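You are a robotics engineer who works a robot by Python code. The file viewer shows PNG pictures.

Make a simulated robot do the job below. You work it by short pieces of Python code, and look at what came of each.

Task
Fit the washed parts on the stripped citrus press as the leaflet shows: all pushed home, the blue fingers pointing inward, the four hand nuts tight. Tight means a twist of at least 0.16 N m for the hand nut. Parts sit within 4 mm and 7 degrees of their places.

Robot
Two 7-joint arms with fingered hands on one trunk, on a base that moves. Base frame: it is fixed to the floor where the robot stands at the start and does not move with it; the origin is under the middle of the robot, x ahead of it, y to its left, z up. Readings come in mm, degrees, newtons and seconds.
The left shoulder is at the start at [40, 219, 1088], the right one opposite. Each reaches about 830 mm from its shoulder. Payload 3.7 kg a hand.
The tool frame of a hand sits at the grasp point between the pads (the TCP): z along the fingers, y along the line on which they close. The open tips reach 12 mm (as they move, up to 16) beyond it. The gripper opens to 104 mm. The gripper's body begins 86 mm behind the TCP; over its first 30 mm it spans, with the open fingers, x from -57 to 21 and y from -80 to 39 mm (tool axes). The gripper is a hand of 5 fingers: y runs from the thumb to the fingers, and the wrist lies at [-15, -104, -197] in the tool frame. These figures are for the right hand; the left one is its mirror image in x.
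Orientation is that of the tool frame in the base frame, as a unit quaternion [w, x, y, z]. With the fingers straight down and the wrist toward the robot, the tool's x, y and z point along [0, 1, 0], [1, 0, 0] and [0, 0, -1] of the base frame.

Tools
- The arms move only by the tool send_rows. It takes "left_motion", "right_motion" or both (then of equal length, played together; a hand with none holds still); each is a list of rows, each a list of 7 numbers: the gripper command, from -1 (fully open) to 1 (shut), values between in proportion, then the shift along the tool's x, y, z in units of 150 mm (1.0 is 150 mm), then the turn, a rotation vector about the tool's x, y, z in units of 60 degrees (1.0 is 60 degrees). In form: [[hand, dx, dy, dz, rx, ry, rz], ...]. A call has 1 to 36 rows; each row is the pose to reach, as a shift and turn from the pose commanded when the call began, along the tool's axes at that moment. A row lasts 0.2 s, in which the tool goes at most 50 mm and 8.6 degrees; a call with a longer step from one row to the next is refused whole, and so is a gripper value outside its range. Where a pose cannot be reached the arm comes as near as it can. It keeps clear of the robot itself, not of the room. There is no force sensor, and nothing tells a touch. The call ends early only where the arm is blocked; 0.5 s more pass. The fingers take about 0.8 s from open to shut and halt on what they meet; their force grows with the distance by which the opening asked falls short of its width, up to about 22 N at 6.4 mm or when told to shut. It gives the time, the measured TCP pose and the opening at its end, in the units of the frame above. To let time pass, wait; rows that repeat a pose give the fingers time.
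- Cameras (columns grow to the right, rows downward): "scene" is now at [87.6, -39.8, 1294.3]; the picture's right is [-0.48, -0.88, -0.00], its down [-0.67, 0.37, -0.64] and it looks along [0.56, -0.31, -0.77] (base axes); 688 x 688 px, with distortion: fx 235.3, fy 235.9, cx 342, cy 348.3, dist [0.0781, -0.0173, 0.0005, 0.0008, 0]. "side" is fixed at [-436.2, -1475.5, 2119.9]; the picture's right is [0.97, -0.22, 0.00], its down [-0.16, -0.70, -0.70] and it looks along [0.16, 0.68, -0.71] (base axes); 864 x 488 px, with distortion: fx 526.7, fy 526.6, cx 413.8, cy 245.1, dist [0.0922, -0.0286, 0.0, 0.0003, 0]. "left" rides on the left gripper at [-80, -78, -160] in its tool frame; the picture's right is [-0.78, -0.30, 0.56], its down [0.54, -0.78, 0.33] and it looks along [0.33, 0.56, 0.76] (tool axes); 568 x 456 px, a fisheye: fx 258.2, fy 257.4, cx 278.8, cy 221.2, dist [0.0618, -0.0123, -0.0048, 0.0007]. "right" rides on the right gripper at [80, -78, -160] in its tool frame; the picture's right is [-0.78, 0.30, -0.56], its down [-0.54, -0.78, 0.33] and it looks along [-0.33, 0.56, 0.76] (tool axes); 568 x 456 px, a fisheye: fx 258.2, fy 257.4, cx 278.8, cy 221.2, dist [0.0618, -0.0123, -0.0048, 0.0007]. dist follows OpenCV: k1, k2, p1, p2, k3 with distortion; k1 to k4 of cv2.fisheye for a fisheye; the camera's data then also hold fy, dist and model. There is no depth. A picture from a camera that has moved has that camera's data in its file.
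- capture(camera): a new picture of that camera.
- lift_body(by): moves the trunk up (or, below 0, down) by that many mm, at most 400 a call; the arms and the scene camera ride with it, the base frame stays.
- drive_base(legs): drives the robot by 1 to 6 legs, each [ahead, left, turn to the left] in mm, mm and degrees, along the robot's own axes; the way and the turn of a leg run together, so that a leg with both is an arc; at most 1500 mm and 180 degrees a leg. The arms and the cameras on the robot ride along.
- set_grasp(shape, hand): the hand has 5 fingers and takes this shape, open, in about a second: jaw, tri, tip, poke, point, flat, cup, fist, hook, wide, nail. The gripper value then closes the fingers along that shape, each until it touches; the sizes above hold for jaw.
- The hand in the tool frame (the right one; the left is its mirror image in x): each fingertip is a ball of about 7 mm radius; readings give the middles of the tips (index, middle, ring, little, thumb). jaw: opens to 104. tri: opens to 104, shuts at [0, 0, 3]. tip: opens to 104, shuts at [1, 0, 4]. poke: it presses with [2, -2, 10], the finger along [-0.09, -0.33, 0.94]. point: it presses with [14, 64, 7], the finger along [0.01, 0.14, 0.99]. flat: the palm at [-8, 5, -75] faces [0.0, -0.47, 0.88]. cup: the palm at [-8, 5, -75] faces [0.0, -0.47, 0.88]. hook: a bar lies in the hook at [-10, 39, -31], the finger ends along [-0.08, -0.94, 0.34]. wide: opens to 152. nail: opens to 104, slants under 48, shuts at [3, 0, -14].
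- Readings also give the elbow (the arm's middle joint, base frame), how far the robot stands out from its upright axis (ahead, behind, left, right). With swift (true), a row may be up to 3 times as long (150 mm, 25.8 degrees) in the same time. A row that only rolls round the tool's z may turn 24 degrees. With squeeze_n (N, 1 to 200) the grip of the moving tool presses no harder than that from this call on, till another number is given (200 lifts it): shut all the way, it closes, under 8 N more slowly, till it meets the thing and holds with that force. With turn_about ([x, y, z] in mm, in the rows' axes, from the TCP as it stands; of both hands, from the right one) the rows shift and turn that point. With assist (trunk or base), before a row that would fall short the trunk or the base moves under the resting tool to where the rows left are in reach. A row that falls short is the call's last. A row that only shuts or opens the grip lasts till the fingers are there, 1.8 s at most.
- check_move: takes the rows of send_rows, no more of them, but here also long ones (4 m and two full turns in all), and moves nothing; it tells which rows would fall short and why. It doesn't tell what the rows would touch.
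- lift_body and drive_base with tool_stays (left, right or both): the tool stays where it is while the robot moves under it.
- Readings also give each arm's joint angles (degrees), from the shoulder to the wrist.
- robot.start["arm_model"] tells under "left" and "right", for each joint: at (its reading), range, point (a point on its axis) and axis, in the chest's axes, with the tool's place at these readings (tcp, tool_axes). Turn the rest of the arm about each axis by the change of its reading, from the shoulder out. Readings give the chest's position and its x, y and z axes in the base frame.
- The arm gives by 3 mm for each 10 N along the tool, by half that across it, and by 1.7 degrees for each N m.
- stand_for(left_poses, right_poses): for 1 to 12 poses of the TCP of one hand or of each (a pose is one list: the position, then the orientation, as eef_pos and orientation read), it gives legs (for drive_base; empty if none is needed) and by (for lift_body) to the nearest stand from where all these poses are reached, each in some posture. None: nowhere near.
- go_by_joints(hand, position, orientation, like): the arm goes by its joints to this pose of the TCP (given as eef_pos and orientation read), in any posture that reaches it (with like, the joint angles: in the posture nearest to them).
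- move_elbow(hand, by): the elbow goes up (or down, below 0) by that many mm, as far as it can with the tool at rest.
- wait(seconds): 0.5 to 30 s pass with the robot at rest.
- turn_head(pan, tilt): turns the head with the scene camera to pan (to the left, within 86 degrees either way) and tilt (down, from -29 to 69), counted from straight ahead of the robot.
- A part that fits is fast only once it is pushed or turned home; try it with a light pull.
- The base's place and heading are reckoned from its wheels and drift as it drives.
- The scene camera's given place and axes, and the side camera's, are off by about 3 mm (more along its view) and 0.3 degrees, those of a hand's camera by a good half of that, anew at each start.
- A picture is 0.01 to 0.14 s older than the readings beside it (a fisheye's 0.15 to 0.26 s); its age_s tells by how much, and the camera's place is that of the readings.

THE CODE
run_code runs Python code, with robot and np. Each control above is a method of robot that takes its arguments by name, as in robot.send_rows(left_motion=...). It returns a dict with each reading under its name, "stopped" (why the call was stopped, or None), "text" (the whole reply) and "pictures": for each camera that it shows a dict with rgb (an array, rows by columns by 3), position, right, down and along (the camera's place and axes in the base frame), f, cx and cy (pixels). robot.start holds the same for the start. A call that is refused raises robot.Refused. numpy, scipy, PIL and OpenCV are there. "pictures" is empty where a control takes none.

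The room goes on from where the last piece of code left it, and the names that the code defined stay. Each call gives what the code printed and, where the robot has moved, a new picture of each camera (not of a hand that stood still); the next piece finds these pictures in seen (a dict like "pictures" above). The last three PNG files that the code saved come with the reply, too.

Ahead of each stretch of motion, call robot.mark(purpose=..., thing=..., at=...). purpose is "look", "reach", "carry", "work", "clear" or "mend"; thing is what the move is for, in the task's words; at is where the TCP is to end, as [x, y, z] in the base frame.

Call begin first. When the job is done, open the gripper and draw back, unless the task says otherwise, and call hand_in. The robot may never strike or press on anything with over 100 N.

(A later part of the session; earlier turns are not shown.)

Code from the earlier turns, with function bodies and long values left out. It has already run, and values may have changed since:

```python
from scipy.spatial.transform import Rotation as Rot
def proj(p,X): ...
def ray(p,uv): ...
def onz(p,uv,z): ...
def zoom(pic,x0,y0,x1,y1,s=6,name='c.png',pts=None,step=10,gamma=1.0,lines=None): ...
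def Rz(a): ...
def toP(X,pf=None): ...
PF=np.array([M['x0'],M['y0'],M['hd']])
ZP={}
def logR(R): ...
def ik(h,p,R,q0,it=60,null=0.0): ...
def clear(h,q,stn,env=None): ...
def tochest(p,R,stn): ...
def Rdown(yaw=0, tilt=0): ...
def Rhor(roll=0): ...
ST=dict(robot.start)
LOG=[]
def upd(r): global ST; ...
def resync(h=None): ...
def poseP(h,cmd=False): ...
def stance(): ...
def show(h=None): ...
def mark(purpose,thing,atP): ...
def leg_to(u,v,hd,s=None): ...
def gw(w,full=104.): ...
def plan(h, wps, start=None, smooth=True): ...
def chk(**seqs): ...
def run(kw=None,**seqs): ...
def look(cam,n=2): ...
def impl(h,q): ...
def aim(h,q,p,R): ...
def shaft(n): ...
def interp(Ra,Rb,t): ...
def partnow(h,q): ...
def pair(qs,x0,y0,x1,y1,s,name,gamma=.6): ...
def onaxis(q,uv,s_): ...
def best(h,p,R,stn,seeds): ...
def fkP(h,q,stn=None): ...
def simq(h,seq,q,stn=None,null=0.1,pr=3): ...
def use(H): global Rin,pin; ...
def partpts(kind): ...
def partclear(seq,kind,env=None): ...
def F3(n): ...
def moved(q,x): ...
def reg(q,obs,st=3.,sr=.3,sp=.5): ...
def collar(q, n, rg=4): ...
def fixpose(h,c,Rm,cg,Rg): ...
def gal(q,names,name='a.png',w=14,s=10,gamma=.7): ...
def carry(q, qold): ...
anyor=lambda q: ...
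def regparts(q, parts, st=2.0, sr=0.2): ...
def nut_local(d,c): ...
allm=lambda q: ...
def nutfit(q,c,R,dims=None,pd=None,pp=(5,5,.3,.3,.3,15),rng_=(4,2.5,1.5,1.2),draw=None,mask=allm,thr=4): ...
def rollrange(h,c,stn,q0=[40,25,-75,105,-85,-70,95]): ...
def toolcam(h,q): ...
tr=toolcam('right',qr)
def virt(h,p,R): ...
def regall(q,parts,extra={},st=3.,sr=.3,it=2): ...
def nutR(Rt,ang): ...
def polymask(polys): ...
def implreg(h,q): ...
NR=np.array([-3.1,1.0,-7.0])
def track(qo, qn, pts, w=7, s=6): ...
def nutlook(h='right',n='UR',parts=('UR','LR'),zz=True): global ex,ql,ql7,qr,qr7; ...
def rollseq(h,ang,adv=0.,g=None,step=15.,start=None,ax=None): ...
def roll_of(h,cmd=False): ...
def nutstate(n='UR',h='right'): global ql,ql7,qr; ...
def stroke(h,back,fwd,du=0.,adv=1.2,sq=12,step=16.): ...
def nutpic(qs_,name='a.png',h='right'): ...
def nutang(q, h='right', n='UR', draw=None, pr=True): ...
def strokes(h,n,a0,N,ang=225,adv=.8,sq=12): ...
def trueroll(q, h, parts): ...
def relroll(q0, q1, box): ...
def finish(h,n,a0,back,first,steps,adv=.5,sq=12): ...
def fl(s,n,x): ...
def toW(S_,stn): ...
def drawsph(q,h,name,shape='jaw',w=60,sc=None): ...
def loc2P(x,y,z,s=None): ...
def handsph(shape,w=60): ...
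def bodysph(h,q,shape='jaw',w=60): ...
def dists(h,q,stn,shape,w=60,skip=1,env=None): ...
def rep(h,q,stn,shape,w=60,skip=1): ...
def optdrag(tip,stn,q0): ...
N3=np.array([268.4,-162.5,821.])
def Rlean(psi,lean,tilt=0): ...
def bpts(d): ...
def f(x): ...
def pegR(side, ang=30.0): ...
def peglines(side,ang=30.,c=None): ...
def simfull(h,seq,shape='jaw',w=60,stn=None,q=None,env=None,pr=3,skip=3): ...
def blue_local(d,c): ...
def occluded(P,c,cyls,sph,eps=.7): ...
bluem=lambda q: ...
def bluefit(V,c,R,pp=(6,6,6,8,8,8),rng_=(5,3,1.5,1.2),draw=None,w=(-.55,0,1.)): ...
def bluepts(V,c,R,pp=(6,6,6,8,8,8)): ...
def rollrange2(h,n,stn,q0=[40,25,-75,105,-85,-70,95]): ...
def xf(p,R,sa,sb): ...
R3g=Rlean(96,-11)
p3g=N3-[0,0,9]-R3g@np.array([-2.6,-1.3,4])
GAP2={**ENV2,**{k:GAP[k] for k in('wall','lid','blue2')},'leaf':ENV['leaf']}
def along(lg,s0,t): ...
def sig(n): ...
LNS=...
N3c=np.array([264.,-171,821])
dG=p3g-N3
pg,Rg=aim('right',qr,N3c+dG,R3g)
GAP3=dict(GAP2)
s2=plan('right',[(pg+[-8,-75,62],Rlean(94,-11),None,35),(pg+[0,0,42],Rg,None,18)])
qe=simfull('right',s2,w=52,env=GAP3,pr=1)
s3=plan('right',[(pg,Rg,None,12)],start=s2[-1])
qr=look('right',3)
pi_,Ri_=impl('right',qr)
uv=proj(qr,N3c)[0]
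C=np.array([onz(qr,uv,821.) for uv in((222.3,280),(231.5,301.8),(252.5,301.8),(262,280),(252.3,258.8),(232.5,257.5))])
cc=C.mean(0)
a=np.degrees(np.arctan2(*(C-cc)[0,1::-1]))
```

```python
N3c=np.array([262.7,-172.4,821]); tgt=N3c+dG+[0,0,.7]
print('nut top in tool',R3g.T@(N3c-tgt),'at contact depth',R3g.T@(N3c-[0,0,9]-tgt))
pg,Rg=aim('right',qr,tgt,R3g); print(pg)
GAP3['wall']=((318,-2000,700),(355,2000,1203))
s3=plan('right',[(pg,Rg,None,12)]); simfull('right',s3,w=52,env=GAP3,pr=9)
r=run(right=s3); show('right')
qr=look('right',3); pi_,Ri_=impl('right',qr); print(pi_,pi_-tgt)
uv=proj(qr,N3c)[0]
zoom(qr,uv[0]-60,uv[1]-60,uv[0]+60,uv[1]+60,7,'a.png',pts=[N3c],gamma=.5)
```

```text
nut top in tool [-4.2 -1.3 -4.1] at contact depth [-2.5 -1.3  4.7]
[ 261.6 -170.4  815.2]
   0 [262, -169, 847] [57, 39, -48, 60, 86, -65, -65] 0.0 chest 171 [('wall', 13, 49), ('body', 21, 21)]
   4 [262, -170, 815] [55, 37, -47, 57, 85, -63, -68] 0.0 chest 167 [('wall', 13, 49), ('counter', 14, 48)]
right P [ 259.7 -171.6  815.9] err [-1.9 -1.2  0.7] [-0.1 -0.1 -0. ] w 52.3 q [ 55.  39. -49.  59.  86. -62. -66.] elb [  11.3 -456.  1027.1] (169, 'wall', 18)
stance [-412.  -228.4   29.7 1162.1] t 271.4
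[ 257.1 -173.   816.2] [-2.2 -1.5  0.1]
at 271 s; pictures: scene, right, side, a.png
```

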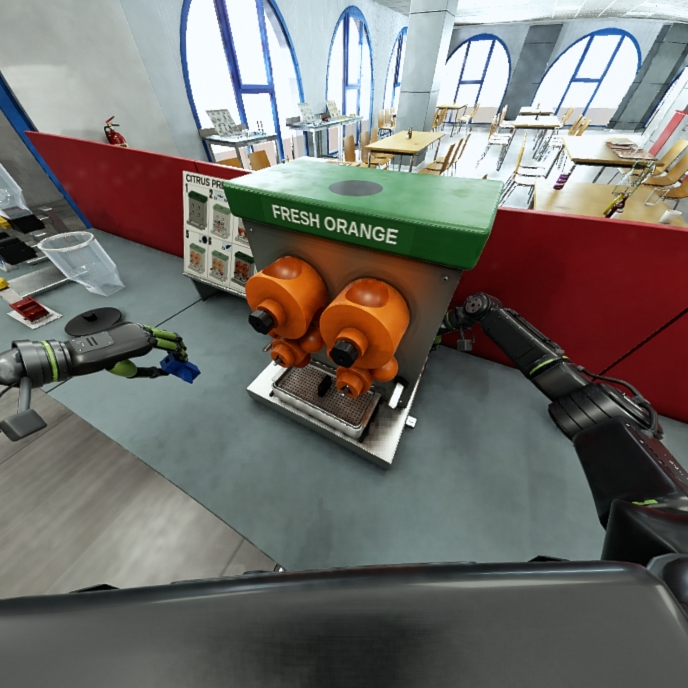

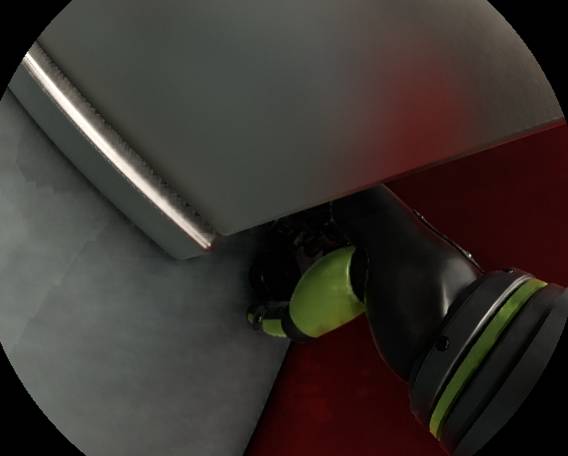

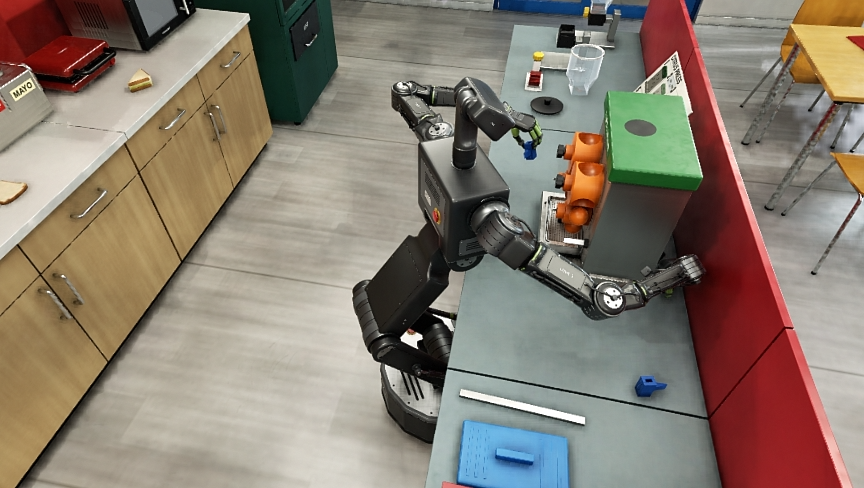

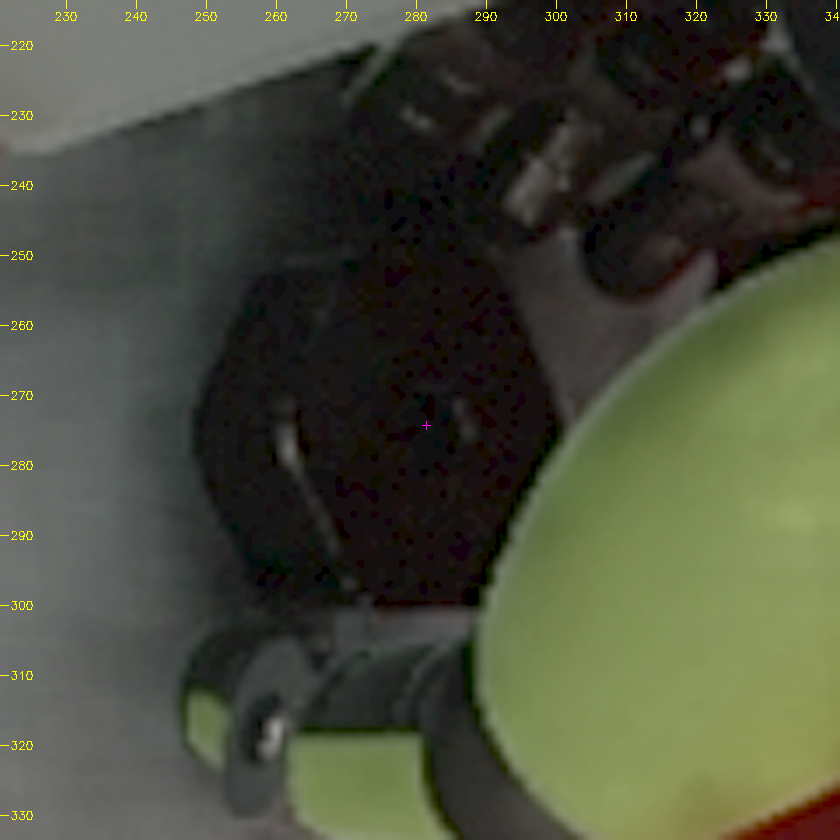

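```python
p,R=poseP('right',True); p=p+[2.0,1.5,0]
r=run({'squeeze_n':12},right=[(p,R,gw(52)),(p,R,1.0),(p,R,1.0)]); show(); print(ST['right_fingertips'])
qr=look('right',4); qr3b=qr
zoom(qr,220,215,340,335,7,'a.png',pts=[N3c],gamma=.5)
```

```text
left P [-206.1  252.   998.6] err [-1.5  2.5 -0.3] [-0.1 -0.1 -0. ] w 21.2 q [ 108.   98. -111.  123.  110.  -32.  -38.] elb [-663.9  242.7 1148.1] (210, 'rotL', 219)
right P [ 262.2 -169.4  816.3] err [-1.4 -0.5  1.1] [-0.1 -0.1 -0. ] w 34.2 q [ 55.  38. -49.  58.  86. -62. -67.] elb [  12.9 -450.4 1026.7] (168, 'wall', 16)
stance [-412.1 -228.3   29.7 1162.1] t 272.9
[[6.6, 25.2, 4.2], [-11.5, 23.9, 4.2], [-27.5, 19.5, -0.5], [-42.3, 21.6, -12.4], [0.1, -26.3, 2.5]]
at 273 s; pictures: scene, right, side, a.png
```

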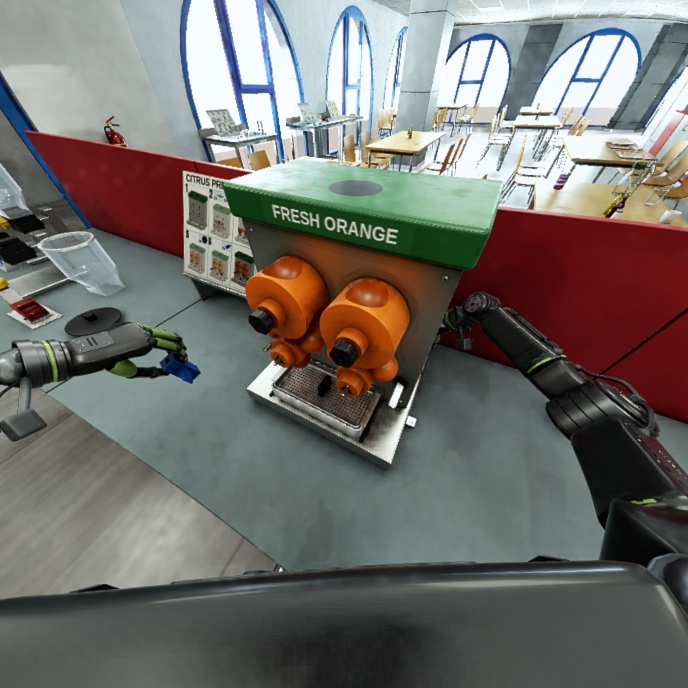

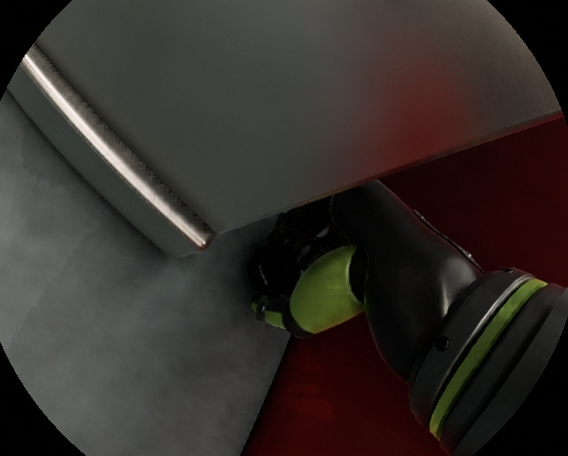

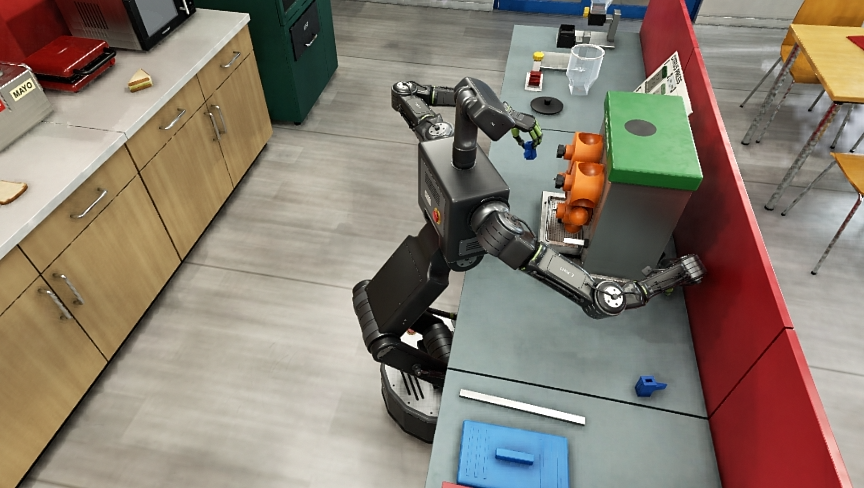

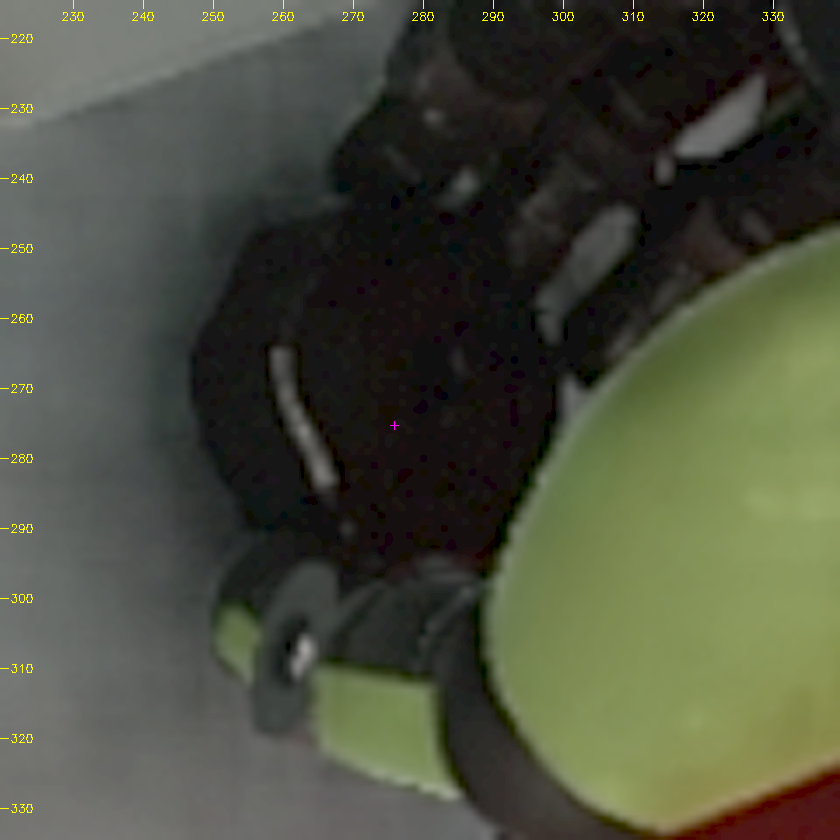

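```python
pi_,Ri_=impl('right',qr3b); NAX0=Ri_.T@np.array([0,0,1.]); print('nut axis in tool',np.round(NAX0,3).tolist())
Xn=onz(qr3b,(279.5,269),821.); print(Xn,'in tool',Ri_.T@(Xn-pi_))
p,R=poseP('right',True)
s4=plan('right',[(p+[-2,-3,30],None,None,12),(p+[-10,-75,62],Rlean(94,-11),None,25),((160,-395,935),Rlean(76,-9),None,38)])
qe=simfull('right',s4,w=36,env=GAP3,pr=2)
mark('carry','hand nut 3',shaft('LL')+[-125,0,0])
r=run(right=s4); show('right'); print(ST['right_fingertips'])
qr=look('right',4)
zoom(qr,220,215,340,335,7,'a.png',gamma=.5)
```

```text
nut axis in tool [-0.19, -0.0, -0.982]
[ 263.4 -166.2  821. ] in tool [-3.3  2.8 -4.1]
   0 [263, -170, 825] [56, 38, -49, 58, 86, -63, -67] 0.0 chest 170 [('wall', 11, 49), ('body', 22, 21)]
   2 [261, -176, 845] [56, 41, -48, 61, 86, -65, -64] 0.0 chest 174 [('wall', 12, 49), ('body', 20, 21)]
   4 [258, -208, 861] [55, 46, -46, 67, 88, -66, -63] 0.0 chest 184 [('wall', 15, 49), ('body', 19, 21)]
   6 [249, -247, 878] [52, 53, -44, 74, 90, -67, -61] 0.0 chest 197 [('wall', 23, 49), ('body', 23, 38)]
   8 [216, -304, 900] [44, 67, -40, 89, 94, -63, -51] 0.0 chest 207 [('wall', 53, 49), ('body', 58, 38)]
   10 [179, -365, 923] [33, 85, -37, 101, 103, -53, -46] 0.0 chest 207 [('wall', 87, 45), ('body', 117, 38)]
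   12 [160, -395, 935] [29, 95, -39, 105, 111, -45, -47] 0.0 chest 203 [('wall', 103, 46), ('blue2', 124, 52)]
right P [ 158.8 -396.1  935.2] err [-1.2 -1.1  0.2] [ 0.1  0.1 -0. ] w 34.1 q [ 33.  95. -42. 106. 110. -46. -45.] elb [-107.8 -672.2 1177.7] (203, 'wall', 146)
stance [-413.4 -230.2   29.7 1159. ] t 276.1
[[6.0, 23.7, 4.1], [-11.5, 23.9, 4.2], [-27.5, 19.5, -0.5], [-42.3, 21.6, -12.4], [-0.8, -24.6, 3.7]]
at 276 s; pictures: scene, right, side, a.png
```

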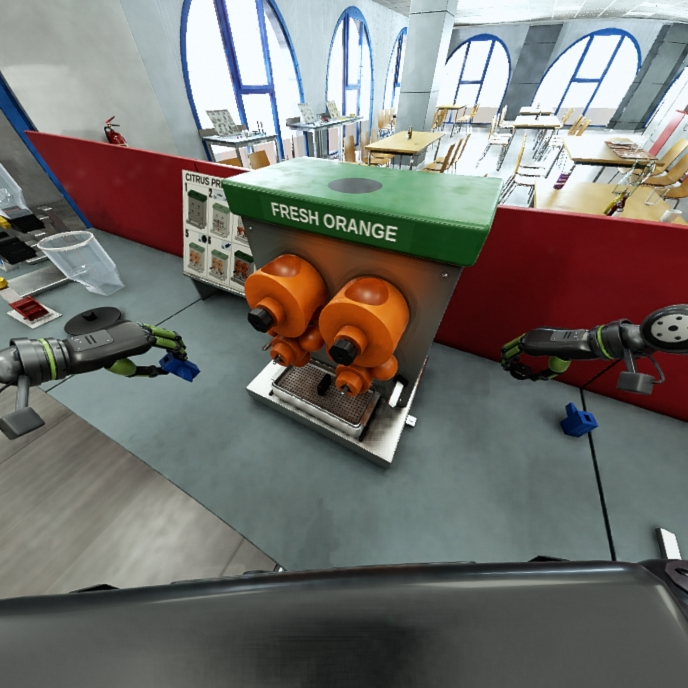

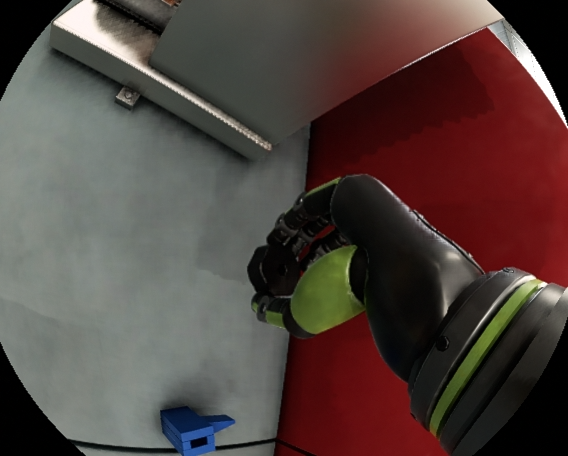

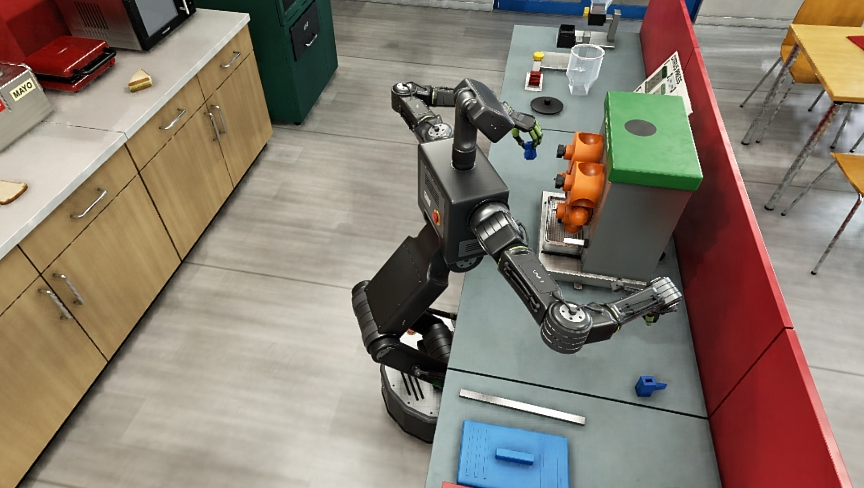

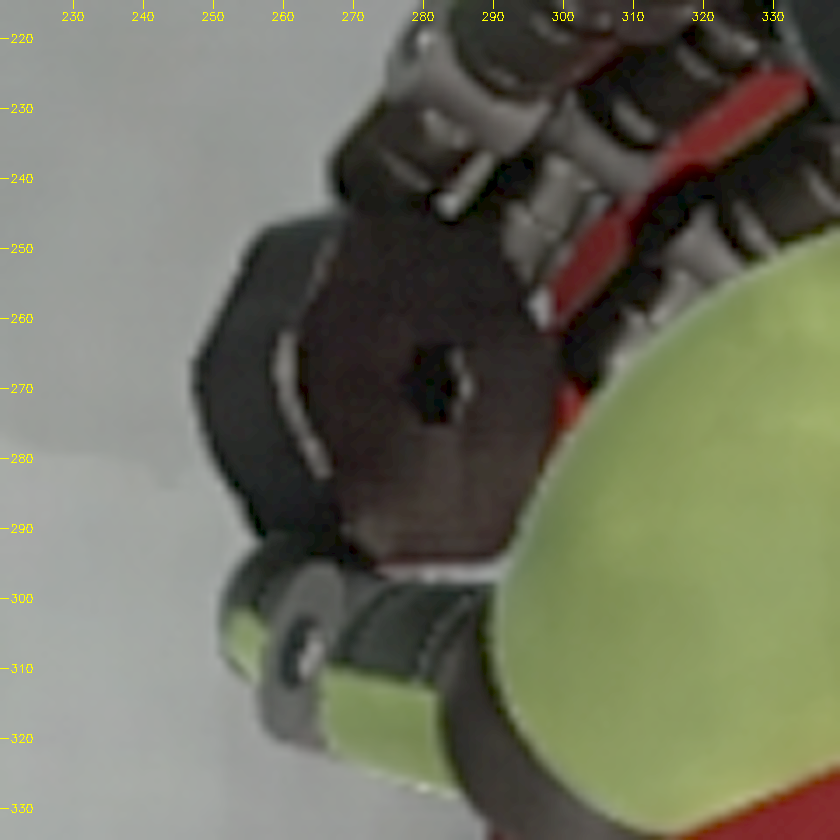

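```python
t=dict(tr); t['rgb']=qr['rgb']
ax0=np.array([-.19,0,-.982]); x0=np.array([0,1.,0]); R0=np.stack([x0,np.cross(ax0,x0),ax0],1)
for dz in(-4.1,):
    d=ray(t,(281,269)); c0=t['position']+d*((dz-t['position'][2])/d[2]); print(c0)
    c,Rn,d_=nutfit(t,c0,R0,pp=(3,3,1.5,8,8,10),draw='a.png',thr=3)
SLL=np.array([-650,60,0,1164.]); s0=stance(); lg=leg_to(*SLL[:3]); print(lg)
for tt in np.linspace(0,1,6):
    s=along(lg,s0,tt); o=[]
    for h,w in(('left',22),('right',36)):
        q=np.array(ST[h+'_joint angles']); D=dists(h,q,s,'jaw',w,1,GAP2); k=min(D,key=lambda k:D[k].min()); o.append((k,round(D[k].min()),np.round(fkP(h,q,s)[0]).tolist()))
    print(np.round(s),o,'leg',round(np.hypot(s[0]+335,s[1]+523)))
print(rollrange2('right','LL',np.array([-650,60,0,1160.])))
```

```text
[-4.5  3.4 -4.1]
part c [-4.4  3.1 -4.5] axis [-0.183, 0.003, -0.983] x [-0.082, 0.997, 0.018] dims [20.2  1.   0.  14.   4.4] n 93 med 0.23
  corner at 34.7
[-155.9700262580346, 345.0651164956892, -29.730744081188213]
[-413. -230.   30. 1159.] [('rot', 126, [-207.0, 252.0, 998.0]), ('wall', 109, [159.0, -395.0, 936.0])] leg 303
[-472. -183.   24. 1159.] [('rot', 149, [-217.0, 275.0, 998.0]), ('counter', 125, [80.0, -406.0, 936.0])] leg 367
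[-526. -129.   18. 1159.] [('rot', 171, [-224.0, 300.0, 998.0]), ('counter', 125, [-0.0, -409.0, 936.0])] leg 438
[-574.  -71.   12. 1159.] [('rot', 194, [-229.0, 325.0, 998.0]), ('counter', 125, [-80.0, -403.0, 936.0])] leg 512
[-615.   -7.    6. 1159.] [('counter', 194, [-232.0, 350.0, 998.0]), ('counter', 125, [-158.0, -389.0, 936.0])] leg 587
[-650.   60.    0. 1159.] [('counter', 194, [-232.0, 376.0, 998.0]), ('counter', 125, [-235.0, -367.0, 936.0])] leg 663
[(-240, [101, -14, -124, 90, 53, -108, -106], 87, 42), (30, [28, 1, -65, 85, -95, -83, 123], 36, 48)]
at 276 s; pictures: a.png
```

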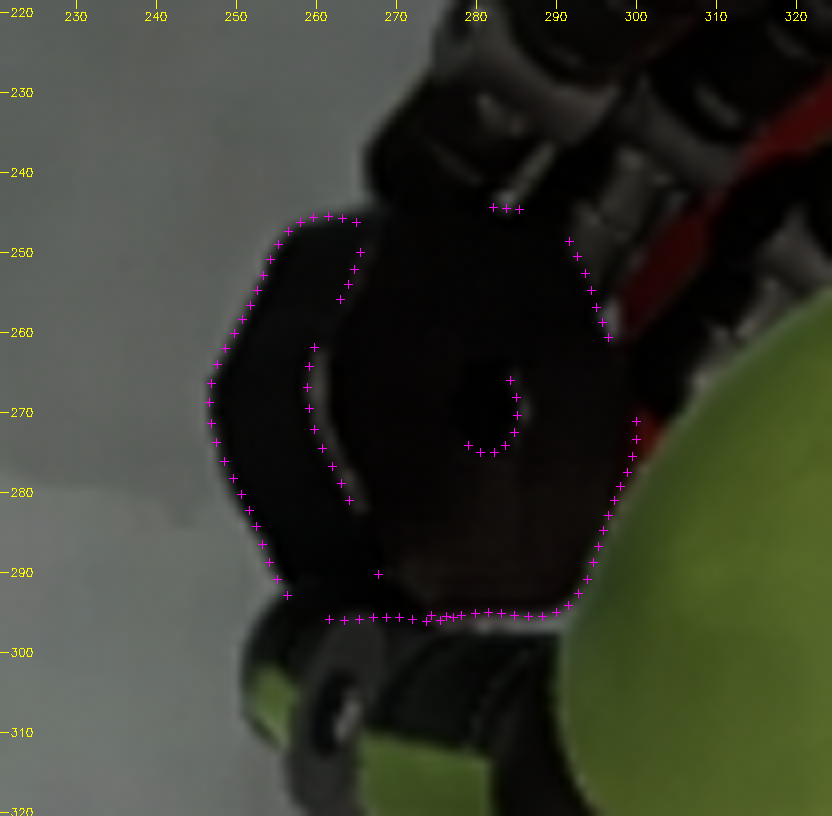

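```python
NC=c.copy(); NAX=Rn[:,2].copy()
def tiltR(ax):
    z=-np.array(ax)/np.linalg.norm(ax); v=np.cross([0,0,1.],z); return Rot.from_rotvec(v/np.linalg.norm(v)*np.arcsin(np.linalg.norm(v))).as_matrix()
QT=tiltR(NAX)
def nutpose(n,uface,roll,QT_=None,NC_=None):
    R=Rhor(roll)@(QT if QT_ is None else QT_).T; return shaft(n)+[uface,0,0]-R@(NC if NC_ is None else NC_),R
stn=np.array([-650,60,0,1160.]); pa,Ra=xf(*poseP('right'),stance(),stn)
def toLL(start,n='LL',r0=-210):
    return plan('right',[((-250,-240,975),Rdown(28,8),None,40),((-225,-70,1010),Rdown(30,55),None,40),(*nutpose(n,-185,-100),None,40),(*nutpose(n,-165,-160),None,40),(*nutpose(n,-155,r0),None,40)],start=start)
s5=toLL((pa,Ra,1.)); print(len(s5))
qe=simfull('right',s5,w=36,stn=stn,env=GAP2,pr=2)
cone=[(*nutpose('LL',-129,ro),1.) for ro in np.arange(-210,41,8.4)]
print('cone'); simfull('right',cone,w=36,stn=stn,q=qe,env={k:v for k,v in GAP2.items() if k not in('LL',)},pr=2)
```

```text
40
   0 [-239, -336, 946] [33, 96, -42, 112, 106, -42, -34] 0.0 chest 202 [('counter', 143, 48), ('plate', 168, 50)]
   2 [-246, -272, 965] [33, 96, -39, 124, 91, -39, -3] 0.0 chest 202 [('plate', 153, 50), ('rot', 155, 37)]
   4 [-246, -212, 981] [33, 95, -40, 134, 69, -31, 25] 0.0 chest 171 [('LR', 120, 37), ('rot', 131, 40)]
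   6 [-238, -155, 992] [35, 91, -49, 141, 20, -24, 65] 0.0 chest 131 [('LR', 91, 39), ('UR', 105, 40)]
   8 [-229, -98, 1004] [28, 79, -52, 143, -23, -32, 92] 0.5 chest 103 [('LR', 68, 48), ('UR', 83, 43)]
   10 [-222, -60, 1009] [26, 67, -54, 142, -36, -36, 84] 0.0 chest 98 [('LR', 64, 48), ('UR', 77, 45)]
   12 [-215, -39, 1007] [31, 61, -60, 141, -35, -40, 66] 0.0 chest 104 [('LR', 63, 48), ('UR', 74, 49)]
   14 [-209, -18, 1005] [36, 56, -66, 140, -35, -43, 49] 0.0 chest 111 [('LR', 70, 48), ('UR', 76, 49)]
   16 [-202, 2, 1003] [40, 51, -72, 137, -36, -45, 33] 0.0 chest 109 [('LL', 69, 51), ('LR', 77, 52)]
   18 [-196, 23, 1001] [44, 46, -77, 135, -37, -47, 18] 0.0 chest 111 [('LL', 57, 51), ('UL', 77, 48)]
   20 [-189, 44, 999] [47, 42, -81, 131, -38, -49, 4] 0.0 chest 114 [('LL', 52, 51), ('UL', 78, 48)]
   22 [-183, 64, 997] [50, 37, -84, 128, -38, -50, -9] 0.0 chest 120 [('LL', 45, 50), ('counter', 80, 28)]
   24 [-177, 75, 997] [55, 35, -88, 127, -29, -52, -25] 0.0 chest 128 [('LL', 39, 50), ('rot', 83, 50)]
   26 [-172, 74, 998] [63, 34, -90, 129, -12, -58, -41] 0.0 chest 129 [('LL', 34, 50), ('rot', 78, 50)]
   28 [-167, 74, 999] [70, 31, -92, 128, 2, -66, -55] 0.0 chest 132 [('LL', 29, 50), ('UL', 73, 52)]
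   30 [-162, 74, 1001] [76, 27, -93, 127, 13, -74, -67] 0.0 chest 135 [('LL', 24, 50), ('UL', 66, 52)]
   32 [-158, 74, 1001] [81, 22, -95, 124, 23, -83, -77] 0.0 chest 137 [('LL', 20, 50), ('UL', 61, 52)]
   34 [-156, 75, 1002] [87, 17, -98, 120, 31, -90, -84] 0.0 chest 140 [('LL', 17, 50), ('UL', 59, 52)]
   36 [-153, 76, 1003] [93, 11, -102, 116, 38, -95, -90] 0.0 chest 131 [('LL', 14, 50), ('rot', 58, 50)]
   38 [-150, 77, 1004] [98, 5, -108, 111, 45, -98, -95] 0.0 chest 120 [('LL', 12, 50), ('rot', 56, 50)]
   39 [-150, 77, 1004] [100, 4, -109, 111, 47, -98, -95] 0.0 chest 117 [('LL', 11, 50), ('rot', 55, 50)]
cone
   0 [-124, 77, 1004] [100, 4, -110, 106, 47, -93, -98] 0.0 chest 117 [('rot', 29, 50), ('drums', 36, 52)]
   2 [-124, 76, 1003] [97, 11, -107, 111, 40, -86, -88] 0.0 chest 131 [('rot', 29, 50), ('drums', 35, 52)]
   4 [-124, 75, 1002] [91, 19, -102, 116, 31, -79, -80] 0.0 chest 144 [('rot', 29, 50), ('drums', 35, 52)]
   6 [-124, 74, 1001] [83, 25, -97, 119, 21, -70, -71] 0.0 chest 156 [('rot', 29, 50), ('drums', 37, 52)]
   8 [-124, 74, 1000] [74, 30, -91, 120, 9, -61, -62] 0.0 chest 161 [('rot', 29, 50), ('drums', 39, 52)]
   10 [-124, 74, 998] [62, 33, -84, 120, -4, -51, -51] 0.0 chest 160 [('rot', 29, 50), ('drums', 43, 52)]
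   12 [-124, 74, 997] [49, 33, -74, 118, -20, -41, -37] 0.0 chest 151 [('rot', 29, 50), ('drums', 48, 52)]
   14 [-124, 75, 996] [34, 28, -62, 114, -38, -30, -22] 0.0 chest 129 [('rot', 29, 50), ('drums', 45, 48)]
   16 [-124, 76, 995] [17, 17, -45, 110, -60, -16, -4] 0.0 chest 85 [('rot', 29, 50), ('drums', 43, 48)]
   18 [-124, 78, 995] [-1, -15, -17, 104, -73, 18, -6] 0.1 chest -26 [('rot', 29, 50), ('counter', 33, 28)]
   20 [-124, 79, 995] [-3, -22, -14, 99, -44, 25, -26] 0.1 chest -47 [('rot', 29, 50), ('counter', 36, 28)]
   22 [-124, 80, 995] [-2, -22, -18, 93, -13, 30, -44] 6.8 chest -48 [('rot', 29, 50), ('drums', 40, 51)]
   24 [-124, 81, 996] [1, -22, -23, 88, 14, 39, -55] 1.4 chest -48 [('rot', 29, 50), ('drums', 38, 50)]
   26 [-124, 82, 997] [5, -21, -30, 84, 36, 50, -60] 0.1 chest -45 [('rot', 29, 50), ('drums', 36, 50)]
   28 [-124, 83, 998] [10, -20, -38, 82, 54, 63, -60] 0.1 chest -42 [('rot', 29, 50), ('drums', 36, 50)]
   29 [-124, 83, 999] [13, -19, -41, 81, 62, 69, -58] 0.1 chest -43 [('rot', 29, 50), ('drums', 36, 50)]
at 276 s; pictures: none, as the robot has not moved
```

```python
def simq(h,seq,stn,q,null=.1):
    Q=[];E=[]
    for p,R,g in seq:
        q,e=ik(h,*tochest(p,R,stn),q,14,null); Q.append(q); E.append(e)
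    return np.array(Q),np.array(E)
def score(h,seq,stn,q,null=.1):
    Q,E=simq(h,seq,stn,q,null); rg=ZP[h][4]
    return dict(q6=round(Q[:,5].max()),ch=min(clear(h,q,stn)[0] for q in Q[::2]),mg=round(np.minimum(Q-rg[:,0],rg[:,1]-Q).min()),e=round(E.max(),1),dq=round(np.abs(np.diff(Q,axis=0)).max())),Q[-1]
import time; t0=time.time()
cone=[(*nutpose('LL',-129,ro),1.) for ro in np.arange(-205,26,8.5)]
qcur=np.array(ST['right_joint angles'],float)
for u in(-650,-600,-560):
  for v in(60,0,120):
    for hd in(0,-12):
        stn=np.array([u,v,hd,1160.]); pa,Ra=xf(*poseP('right'),stance(),stn)
        a,q1=score('right',toLL((pa,Ra,1.),r0=-205),stn,qcur); b,q2=score('right',cone,stn,q1)
        print(u,v,hd,a,b,np.round(q2).astype(int).tolist())
print(time.time()-t0)
```

```text
-650 60 0 {'q6': -24, 'ch': 98, 'mg': 1, 'e': np.float64(0.5), 'dq': 27} {'q6': 63, 'ch': -48, 'mg': 1, 'e': np.float64(7.0), 'dq': 20} [10, -20, -37, 82, 53, 63, -60]
-650 60 -12 {'q6': -27, 'ch': 103, 'mg': 9, 'e': np.float64(0.0), 'dq': 12} {'q6': 66, 'ch': -51, 'mg': 1, 'e': np.float64(4.9), 'dq': 12} [16, -22, -50, 72, 61, 66, -59]
-650 0 0 {'q6': -40, 'ch': 94, 'mg': 1, 'e': np.float64(29.8), 'dq': 16} {'q6': -19, 'ch': 1, 'mg': 8, 'e': np.float64(0.0), 'dq': 23} [30, -15, -64, 68, -98, -89, 113]
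-650 0 -12 {'q6': -36, 'ch': 87, 'mg': 7, 'e': np.float64(0.0), 'dq': 12} {'q6': 84, 'ch': -51, 'mg': 1, 'e': np.float64(49.2), 'dq': 16} [29, -22, -68, 57, 79, 84, -60]
-650 120 0 {'q6': -9, 'ch': 111, 'mg': 4, 'e': np.float64(0.0), 'dq': 45} {'q6': 50, 'ch': -47, 'mg': 1, 'e': np.float64(0.9), 'dq': 13} [2, -20, -27, 92, 45, 50, -54]
-650 120 -12 {'q6': -17, 'ch': 125, 'mg': 12, 'e': np.float64(0.0), 'dq': 15} {'q6': 54, 'ch': -43, 'mg': 3, 'e': np.float64(0.1), 'dq': 9} [8, -20, -39, 82, 52, 54, -55]
-600 60 0 {'q6': -21, 'ch': 60, 'mg': 1, 'e': np.float64(105.3), 'dq': 28} {'q6': -36, 'ch': 20, 'mg': 14, 'e': np.float64(0.0), 'dq': 14} [20, -4, -63, 90, -103, -85, 106]
-600 60 -12 {'q6': -28, 'ch': 73, 'mg': 1, 'e': np.float64(10.8), 'dq': 16} {'q6': 63, 'ch': -51, 'mg': 1, 'e': np.float64(8.0), 'dq': 14} [4, -22, -50, 82, 52, 63, -60]
-600 0 0 {'q6': -36, 'ch': 54, 'mg': 1, 'e': np.float64(150.8), 'dq': 20} {'q6': -42, 'ch': -5, 'mg': 10, 'e': np.float64(0.0), 'dq': 13} [24, -13, -68, 77, -102, -91, 108]
-600 0 -12 {'q6': -39, 'ch': 61, 'mg': 1, 'e': np.float64(38.6), 'dq': 13} {'q6': 80, 'ch': -53, 'mg': 1, 'e': np.float64(25.6), 'dq': 22} [17, -22, -65, 68, 68, 80, -65]
-600 120 0 {'q6': 78, 'ch': -33, 'mg': 1, 'e': np.float64(254.7), 'dq': 18} {'q6': 85, 'ch': -33, 'mg': 1, 'e': np.float64(265.7), 'dq': 16} [19, 6, -62, 100, 82, 85, -74]
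-600 120 -12 {'q6': -13, 'ch': 88, 'mg': 4, 'e': np.float64(0.0), 'dq': 35} {'q6': 49, 'ch': -48, 'mg': 2, 'e': np.float64(0.1), 'dq': 11} [-4, -21, -39, 92, 43, 49, -53]
-560 60 0 {'q6': -15, 'ch': 30, 'mg': 1, 'e': np.float64(192.8), 'dq': 28} {'q6': -49, 'ch': 25, 'mg': 8, 'e': np.float64(0.0), 'dq': 11} [16, -3, -67, 95, -105, -88, 103]
-560 60 -12 {'q6': -27, 'ch': 43, 'mg': 1, 'e': np.float64(96.1), 'dq': 24} {'q6': -17, 'ch': -5, 'mg': 13, 'e': np.float64(0.0), 'dq': 26} [17, -10, -72, 88, -105, -83, 107]
-560 0 0 {'q6': -29, 'ch': 19, 'mg': 1, 'e': np.float64(268.1), 'dq': 23} {'q6': -55, 'ch': -8, 'mg': 11, 'e': np.float64(0.0), 'dq': 11} [20, -12, -70, 83, -105, -93, 104]
-560 0 -12 {'q6': -40, 'ch': 28, 'mg': 1, 'e': np.float64(132.9), 'dq': 15} {'q6': -29, 'ch': -33, 'mg': 4, 'e': np.float64(0.0), 'dq': 18} [20, -19, -77, 76, -104, -89, 109]
-560 120 0 {'q6': 89, 'ch': -33, 'mg': 1, 'e': np.float64(287.9), 'dq': 18} {'q6': 86, 'ch': -33, 'mg': 1, 'e': np.float64(255.0), 'dq': 16} [14, 7, -64, 106, 77, 86, -77]
-560 120 -12 {'q6': -10, 'ch': 57, 'mg': 1, 'e': np.float64(45.8), 'dq': 58} {'q6': 48, 'ch': -49, 'mg': 1, 'e': np.float64(0.1), 'dq': 13} [-13, -21, -40, 99, 35, 48, -50]
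11.508888244628906
at 276 s; pictures: none, as the robot has not moved
```

```python
last=None
for i,S in enumerate(LOG):
    try:
        p=toP(S['right_eef_pos']); q=np.round(S['right_joint angles']).astype(int).tolist()
    except Exception as e: continue
    if S['time']>120 and q!=last and abs(p[1]+78)<200 and p[0]<-100:
        w,x,y,z=S['right_orientation']; R=Rz(PF[2]).T@Rot.from_quat([x,y,z,w]).as_matrix(); Q=Rhor(0).T@R
        print(i,S['time'],np.round(p).astype(int).tolist(),'roll',round(np.degrees(np.arctan2(Q[1,0],Q[0,0]))),'zu',round(R[0,2],2),q,np.round(toP(S['right_elbow'])).astype(int).tolist(),np.round(toP(S['chest position'])).astype(int).tolist())
    last=q
for u,v,hd in((-650,60,10),(-650,20,10),(-680,20,15),(-650,100,15),(-620,60,0),(-620,80,5),(-700,0,15)):
        stn=np.array([u,v,hd,1160.])
        q1,e=ik('right',*tochest(*cone[0][:2],stn),[100,4,-109,111,47,-98,-95],60,.1); b,q2=score('right',cone,stn,q1)
        print(u,v,hd,np.round(q1).astype(int).tolist(),b,np.round(q2).astype(int).tolist())
```

```text
227 126.6 [-243, -76, 1114] roll 0 zu 1.0 [54, 34, -88, 125, -74, -92, 86] [-434, -386, 1003] [-720, -24, 1166]
237 127.9 [-222, -76, 1116] roll 2 zu 1.0 [55, 32, -87, 120, -74, -92, 90] [-430, -377, 1007] [-721, -25, 1164]
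244 130.1 [-153, -77, 1115] roll 2 zu 1.0 [58, 31, -84, 107, -70, -85, 99] [-417, -370, 1019] [-721, -24, 1166]
255 137.6 [-246, -275, 900] roll 0 zu -0.0 [71, 72, -81, 122, 50, -60, 55] [-538, -527, 1128] [-722, -26, 1164]
288 152.7 [-154, -80, 1111] roll -175 zu 1.0 [111, 29, -99, 128, 52, -86, -74] [-338, -362, 1264] [-648, -11, 1165]
298 153.6 [-145, -86, 1109] roll -175 zu 1.0 [111, 30, -100, 127, 52, -85, -75] [-340, -369, 1265] [-648, -11, 1165]
305 154.6 [-133, -83, 1111] roll -175 zu 1.0 [110, 30, -100, 125, 52, -84, -76] [-335, -366, 1263] [-648, -11, 1165]
312 155.5 [-127, -84, 1111] roll -175 zu 1.0 [110, 30, -100, 124, 51, -83, -78] [-341, -368, 1256] [-648, -11, 1165]
319 156.4 [-126, -82, 1111] roll -175 zu 1.0 [110, 30, -100, 123, 51, -82, -78] [-341, -368, 1259] [-650, -10, 1165]
326 158.7 [-124, -78, 1111] roll -55 zu 1.0 [35, 39, -48, 127, -35, -32, 19] [-449, -419, 963] [-649, -10, 1163]
336 160.6 [-126, -80, 1115] roll 45 zu 1.0 [24, 2, -46, 111, -86, -72, 111] [-467, -221, 879] [-649, -10, 1163]
343 161.4 [-125, -80, 1115] roll 45 zu 1.0 [26, 4, -49, 112, -84, -76, 111] [-458, -236, 885] [-648, -10, 1163]
347 170.3 [-124, -80, 1116] roll 45 zu 1.0 [26, 4, -48, 111, -85, -75, 111] [-460, -234, 884] [-648, -9, 1164]
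363 179.0 [-124, -80, 1116] roll 45 zu 1.0 [25, 3, -48, 110, -86, -74, 112] [-457, -225, 884] [-648, -8, 1164]
367 187.2 [-122, -80, 1116] roll 45 zu 1.0 [25, 2, -47, 111, -86, -73, 111] [-464, -227, 884] [-648, -10, 1164]
371 195.5 [-122, -79, 1115] roll 45 zu 1.0 [25, 3, -47, 110, -85, -74, 112] [-460, -230, 885] [-649, -10, 1163]
375 204.0 [-122, -79, 1115] roll 44 zu 1.0 [25, 3, -46, 111, -86, -72, 111] [-464, -233, 880] [-650, -8, 1164]
382 205.2 [-120, -80, 1115] roll 45 zu 1.0 [25, 2, -47, 110, -86, -73, 111] [-460, -227, 879] [-648, -10, 1164]
383 209.6 [-191, -225, 1041] roll 0 zu 0.62 [28, 86, -40, 137, -4, -22, 85] [-575, -546, 1142] [-648, -13, 1163]
400 211.9 [-192, -224, 1041] roll 0 zu 0.62 [28, 86, -40, 137, -4, -22, 86] [-575, -546, 1142] [-650, -13, 1164]
415 225.6 [-192, -226, 1040] roll 0 zu 0.62 [28, 86, -40, 137, -4, -22, 85] [-576, -547, 1142] [-649, -15, 1162]
423 243.1 [-191, -225, 1040] roll 0 zu 0.62 [27, 86, -40, 137, -4, -22, 85] [-576, -545, 1140] [-649, -15, 1162]
427 250.5 [-192, -223, 1039] roll 0 zu 0.62 [27, 86, -40, 137, -4, -22, 86] [-573, -549, 1145] [-649, -13, 1164]
434 251.8 [-191, -223, 1040] roll 0 zu 0.62 [27, 86, -39, 137, -4, -22, 86] [-578, -547, 1142] [-646, -13, 1162]
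448 253.1 [-191, -224, 1040] roll 0 zu 0.62 [27, 86, -40, 137, -4, -22, 85] [-575, -542, 1141] [-648, -12, 1162]
459 257.4 [-192, -225, 1040] roll 0 zu 0.62 [28, 86, -40, 137, -3, -22, 85] [-574, -546, 1140] [-647, -14, 1161]
461 260.4 [-191, -225, 1040] roll 0 zu 0.62 [27, 86, -40, 137, -4, -22, 86] [-575, -546, 1140] [-648, -13, 1164]
-650 60 10 [103, 16, -114, 116, 47, -94, -88] {'q6': -41, 'ch': 43, 'mg': 16, 'e': np.float64(0.0), 'dq': 12} [22, 1, -54, 90, -100, -86, 107]
-650 20 10 [103, 9, -113, 109, 50, -94, -87] {'q6': -44, 'ch': 27, 'mg': 19, 'e': np.float64(0.0), 'dq': 12} [26, -4, -57, 82, -100, -89, 108]
-680 20 15 [101, 16, -112, 108, 48, -94, -91] {'q6': -44, 'ch': 40, 'mg': 21, 'e': np.float64(0.0), 'dq': 12} [27, -1, -51, 82, -99, -88, 109]
-650 100 15 [103, 29, -115, 126, 44, -97, -87] {'q6': -46, 'ch': 77, 'mg': 8, 'e': np.float64(0.0), 'dq': 12} [17, 11, -49, 100, -99, -86, 105]
-620 60 0 [103, 4, -112, 113, 48, -93, -88] {'q6': -27, 'ch': 18, 'mg': 18, 'e': np.float64(0.0), 'dq': 17} [22, -5, -61, 87, -102, -84, 108]
-620 80 5 [105, 12, -115, 120, 48, -94, -85] {'q6': -39, 'ch': 41, 'mg': 12, 'e': np.float64(0.0), 'dq': 13} [19, 1, -57, 94, -102, -84, 106]
-700 0 15 [99, 14, -110, 101, 47, -92, -95] {'q6': -38, 'ch': 35, 'mg': 19, 'e': np.float64(0.0), 'dq': 13} [31, -4, -51, 74, -98, -88, 111]
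at 276 s; pictures: none, as the robot has not moved
```

```python
def toLL(start,n='LL',r0=-205,QT_=None,NC_=None):
    pe,Re=nutpose(n,-155,r0,QT_,NC_); p0,R0=start[:2]
    Rm=R0@Rot.from_rotvec(.75*logR(R0.T@Re)).as_matrix()
    return plan('right',[(pe+[-55,-75,0],Rm,None,40),(pe,Re,None,25)],start=start)
envn={k:v for k,v in GAP2.items() if k!='LL'}
for u,v,hd in((-650,100,15),(-660,80,12),(-670,100,12),(-670,70,15),(-680,90,15),(-650,80,10)):
    stn=np.array([u,v,hd,1160.]); pa,Ra=xf(*poseP('right'),stance(),stn)
    s5=toLL((pa,Ra,1.)); a,q1=score('right',s5,stn,qcur); b,q2=score('right',cone,stn,q1)
    bk=[(*nutpose('LL',-128,ro,np.eye(3),NR),1.) for ro in list(np.arange(25,-201,-18.75))+list(np.arange(-200,26,18.75))]*2
    c_,q3=score('right',bk,stn,q2)
    print(u,v,hd,np.round(pa),len(s5),a,'\n    ',b,'\n    ',c_,np.round(q3).astype(int).tolist())
stn=np.array([-670,100,12,1160.]); pa,Ra=xf(*poseP('right'),stance(),stn); s5=toLL((pa,Ra,1.)); simfull('right',s5,w=36,stn=stn,env=GAP2,pr=2)
```

```text
-650 100 15 [-139. -206.  936.] 21 {'q6': -51, 'ch': 106, 'mg': 4, 'e': np.float64(0.0), 'dq': 8} 
     {'q6': -47, 'ch': 78, 'mg': 8, 'e': np.float64(0.0), 'dq': 12} 
     {'q6': -40, 'ch': 87, 'mg': 3, 'e': np.float64(0.0), 'dq': 27} [17, 18, -51, 103, -98, -81, 115]
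-660 80 12 [-166. -252.  936.] 21 {'q6': -51, 'ch': 125, 'mg': 10, 'e': np.float64(0.0), 'dq': 8} 
     {'q6': -41, 'ch': 57, 'mg': 14, 'e': np.float64(0.0), 'dq': 12} 
     {'q6': -38, 'ch': 65, 'mg': 8, 'e': np.float64(0.0), 'dq': 29} [19, 11, -50, 96, -100, -77, 117]
-670 100 12 [-176. -232.  936.] 21 {'q6': -51, 'ch': 131, 'mg': 10, 'e': np.float64(0.0), 'dq': 8} 
     {'q6': -36, 'ch': 64, 'mg': 14, 'e': np.float64(0.0), 'dq': 12} 
     {'q6': -34, 'ch': 70, 'mg': 10, 'e': np.float64(0.0), 'dq': 30} [17, 12, -46, 98, -101, -73, 119]
-670 70 15 [-159. -236.  936.] 21 {'q6': -51, 'ch': 133, 'mg': 10, 'e': np.float64(0.0), 'dq': 8} 
     {'q6': -44, 'ch': 61, 'mg': 15, 'e': np.float64(0.0), 'dq': 11} 
     {'q6': -39, 'ch': 69, 'mg': 7, 'e': np.float64(0.0), 'dq': 28} [20, 12, -49, 96, -99, -79, 116]
-680 90 15 [-169. -216.  936.] 21 {'q6': -51, 'ch': 137, 'mg': 10, 'e': np.float64(0.0), 'dq': 8} 
     {'q6': -40, 'ch': 69, 'mg': 15, 'e': np.float64(0.0), 'dq': 12} 
     {'q6': -36, 'ch': 75, 'mg': 9, 'e': np.float64(0.0), 'dq': 29} [18, 14, -45, 97, -100, -76, 118]
-650 80 10 [-167. -269.  936.] 21 {'q6': -51, 'ch': 118, 'mg': 10, 'e': np.float64(0.0), 'dq': 8} 
     {'q6': -41, 'ch': 52, 'mg': 14, 'e': np.float64(0.0), 'dq': 12} 
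     {'q6': -38, 'ch': 61, 'mg': 8, 'e': np.float64(0.0), 'dq': 30} [19, 10, -52, 96, -101, -77, 117]
   0 [-177, -217, 941] [34, 92, -39, 109, 102, -51, -43] 0.0 chest 204 [('rot', 50, 47), ('drums', 65, 47)]
   2 [-181, -185, 950] [37, 85, -35, 116, 87, -64, -41] 0.0 chest 207 [('LR', 30, 47), ('rot', 49, 45)]
   4 [-185, -154, 959] [44, 76, -37, 122, 76, -77, -43] 0.0 chest 208 [('LR', 19, 45), ('UR', 55, 19)]
   6 [-189, -123, 968] [53, 68, -44, 127, 68, -88, -47] 0.0 chest 206 [('LR', 26, 49), ('UR', 70, 19)]
   8 [-193, -92, 977] [63, 61, -55, 130, 62, -96, -51] 0.0 chest 190 [('LR', 40, 49), ('rot', 83, 49)]
   10 [-197, -61, 986] [73, 54, -69, 133, 58, -101, -54] 0.0 chest 163 [('LR', 56, 52), ('LL', 82, 49)]
   12 [-201, -30, 995] [84, 47, -83, 134, 56, -104, -57] 0.0 chest 143 [('LR', 61, 52), ('LL', 74, 49)]
   14 [-202, 1, 1003] [94, 39, -96, 134, 55, -104, -61] 0.0 chest 131 [('LL', 71, 48), ('LR', 78, 52)]
   16 [-183, 31, 1004] [100, 33, -106, 131, 52, -100, -69] 0.0 chest 138 [('LL', 47, 52), ('UL', 74, 52)]
   18 [-161, 61, 1004] [103, 27, -114, 127, 47, -97, -80] 0.0 chest 150 [('LL', 23, 52), ('UL', 61, 52)]
   20 [-150, 76, 1004] [104, 25, -116, 124, 45, -95, -86] 0.0 chest 147 [('LL', 11, 50), ('rot', 55, 50)]
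at 276 s; pictures: none, as the robot has not moved
```

```python
SLL=np.array([-678,80,13,1160.]); s0=stance(); lg=leg_to(*SLL[:3]); print(lg)
ok=True
GAP4=dict(GAP2); GAP4['pegR']=((-72,-172,940),(3,-150,964)); GAP4['pegL']=((-72,150,940),(3,172,964))
for tt in np.linspace(0,1,9):
    s=along(lg,s0,tt); o=[]
    for h,w in(('left',22),('right',36)):
        q=np.array(ST[h+'_joint angles']); D=dists(h,q,s,'jaw',w,1,GAP4); k=min(D,key=lambda k:D[k].min()); o.append((k,round(D[k].min()),np.round(fkP(h,q,s)[0]).tolist())); ok&=D[k].min()>45
    print(np.round(s),o)
print(ok)
if ok:
    r=upd(robot.drive_base(legs=[lg])); resync(); show()
```

```text
[-133.8735527365071, 386.67101954965995, -16.730744081188213]
[-413. -230.   30. 1159.] [('rot', 126, [-207.0, 252.0, 998.0]), ('wall', 109, [159.0, -395.0, 936.0])]
[-451. -196.   28. 1159.] [('rot', 158, [-227.0, 278.0, 998.0]), ('counter', 125, [114.0, -382.0, 936.0])]
[-488. -160.   26. 1159.] [('rot', 191, [-247.0, 306.0, 998.0]), ('body', 121, [71.0, -366.0, 936.0])]
[-523. -123.   23. 1159.] [('counter', 194, [-265.0, 333.0, 998.0]), ('body', 104, [27.0, -350.0, 936.0])]
[-557.  -85.   21. 1159.] [('counter', 194, [-283.0, 362.0, 998.0]), ('body', 87, [-15.0, -331.0, 936.0])]
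[-590.  -45.   19. 1159.] [('counter', 194, [-299.0, 391.0, 998.0]), ('body', 83, [-57.0, -311.0, 936.0])]
[-621.   -5.   17. 1159.] [('counter', 194, [-314.0, 421.0, 998.0]), ('pegR', 68, [-98.0, -290.0, 936.0])]
[-650.   37.   15. 1159.] [('counter', 194, [-328.0, 451.0, 998.0]), ('pegR', 64, [-138.0, -267.0, 936.0])]
[-678.   80.   13. 1159.] [('counter', 194, [-341.0, 482.0, 998.0]), ('pegR', 69, [-178.0, -243.0, 936.0])]
True
left P [-348.   484.4  999.1] err [0. 0. 0.] [0. 0. 0.] w 21.3 q [ 108.   98. -110.  123.  109.  -33.  -37.] elb [-788.3  606.5 1146.3] (210, 'counter', 288)
right P [-178.2 -238.8  935.6] err [0. 0. 0.] [0. 0. 0.] w 33.2 q [ 33.  95. -42. 105. 111. -46. -46.] elb [-511.8 -428.5 1182.1] (203, 'rotR', 140)
stance [-682.4   82.7   13.5 1160.2] t 278.5
at 278 s; pictures: scene, right, left, side
```

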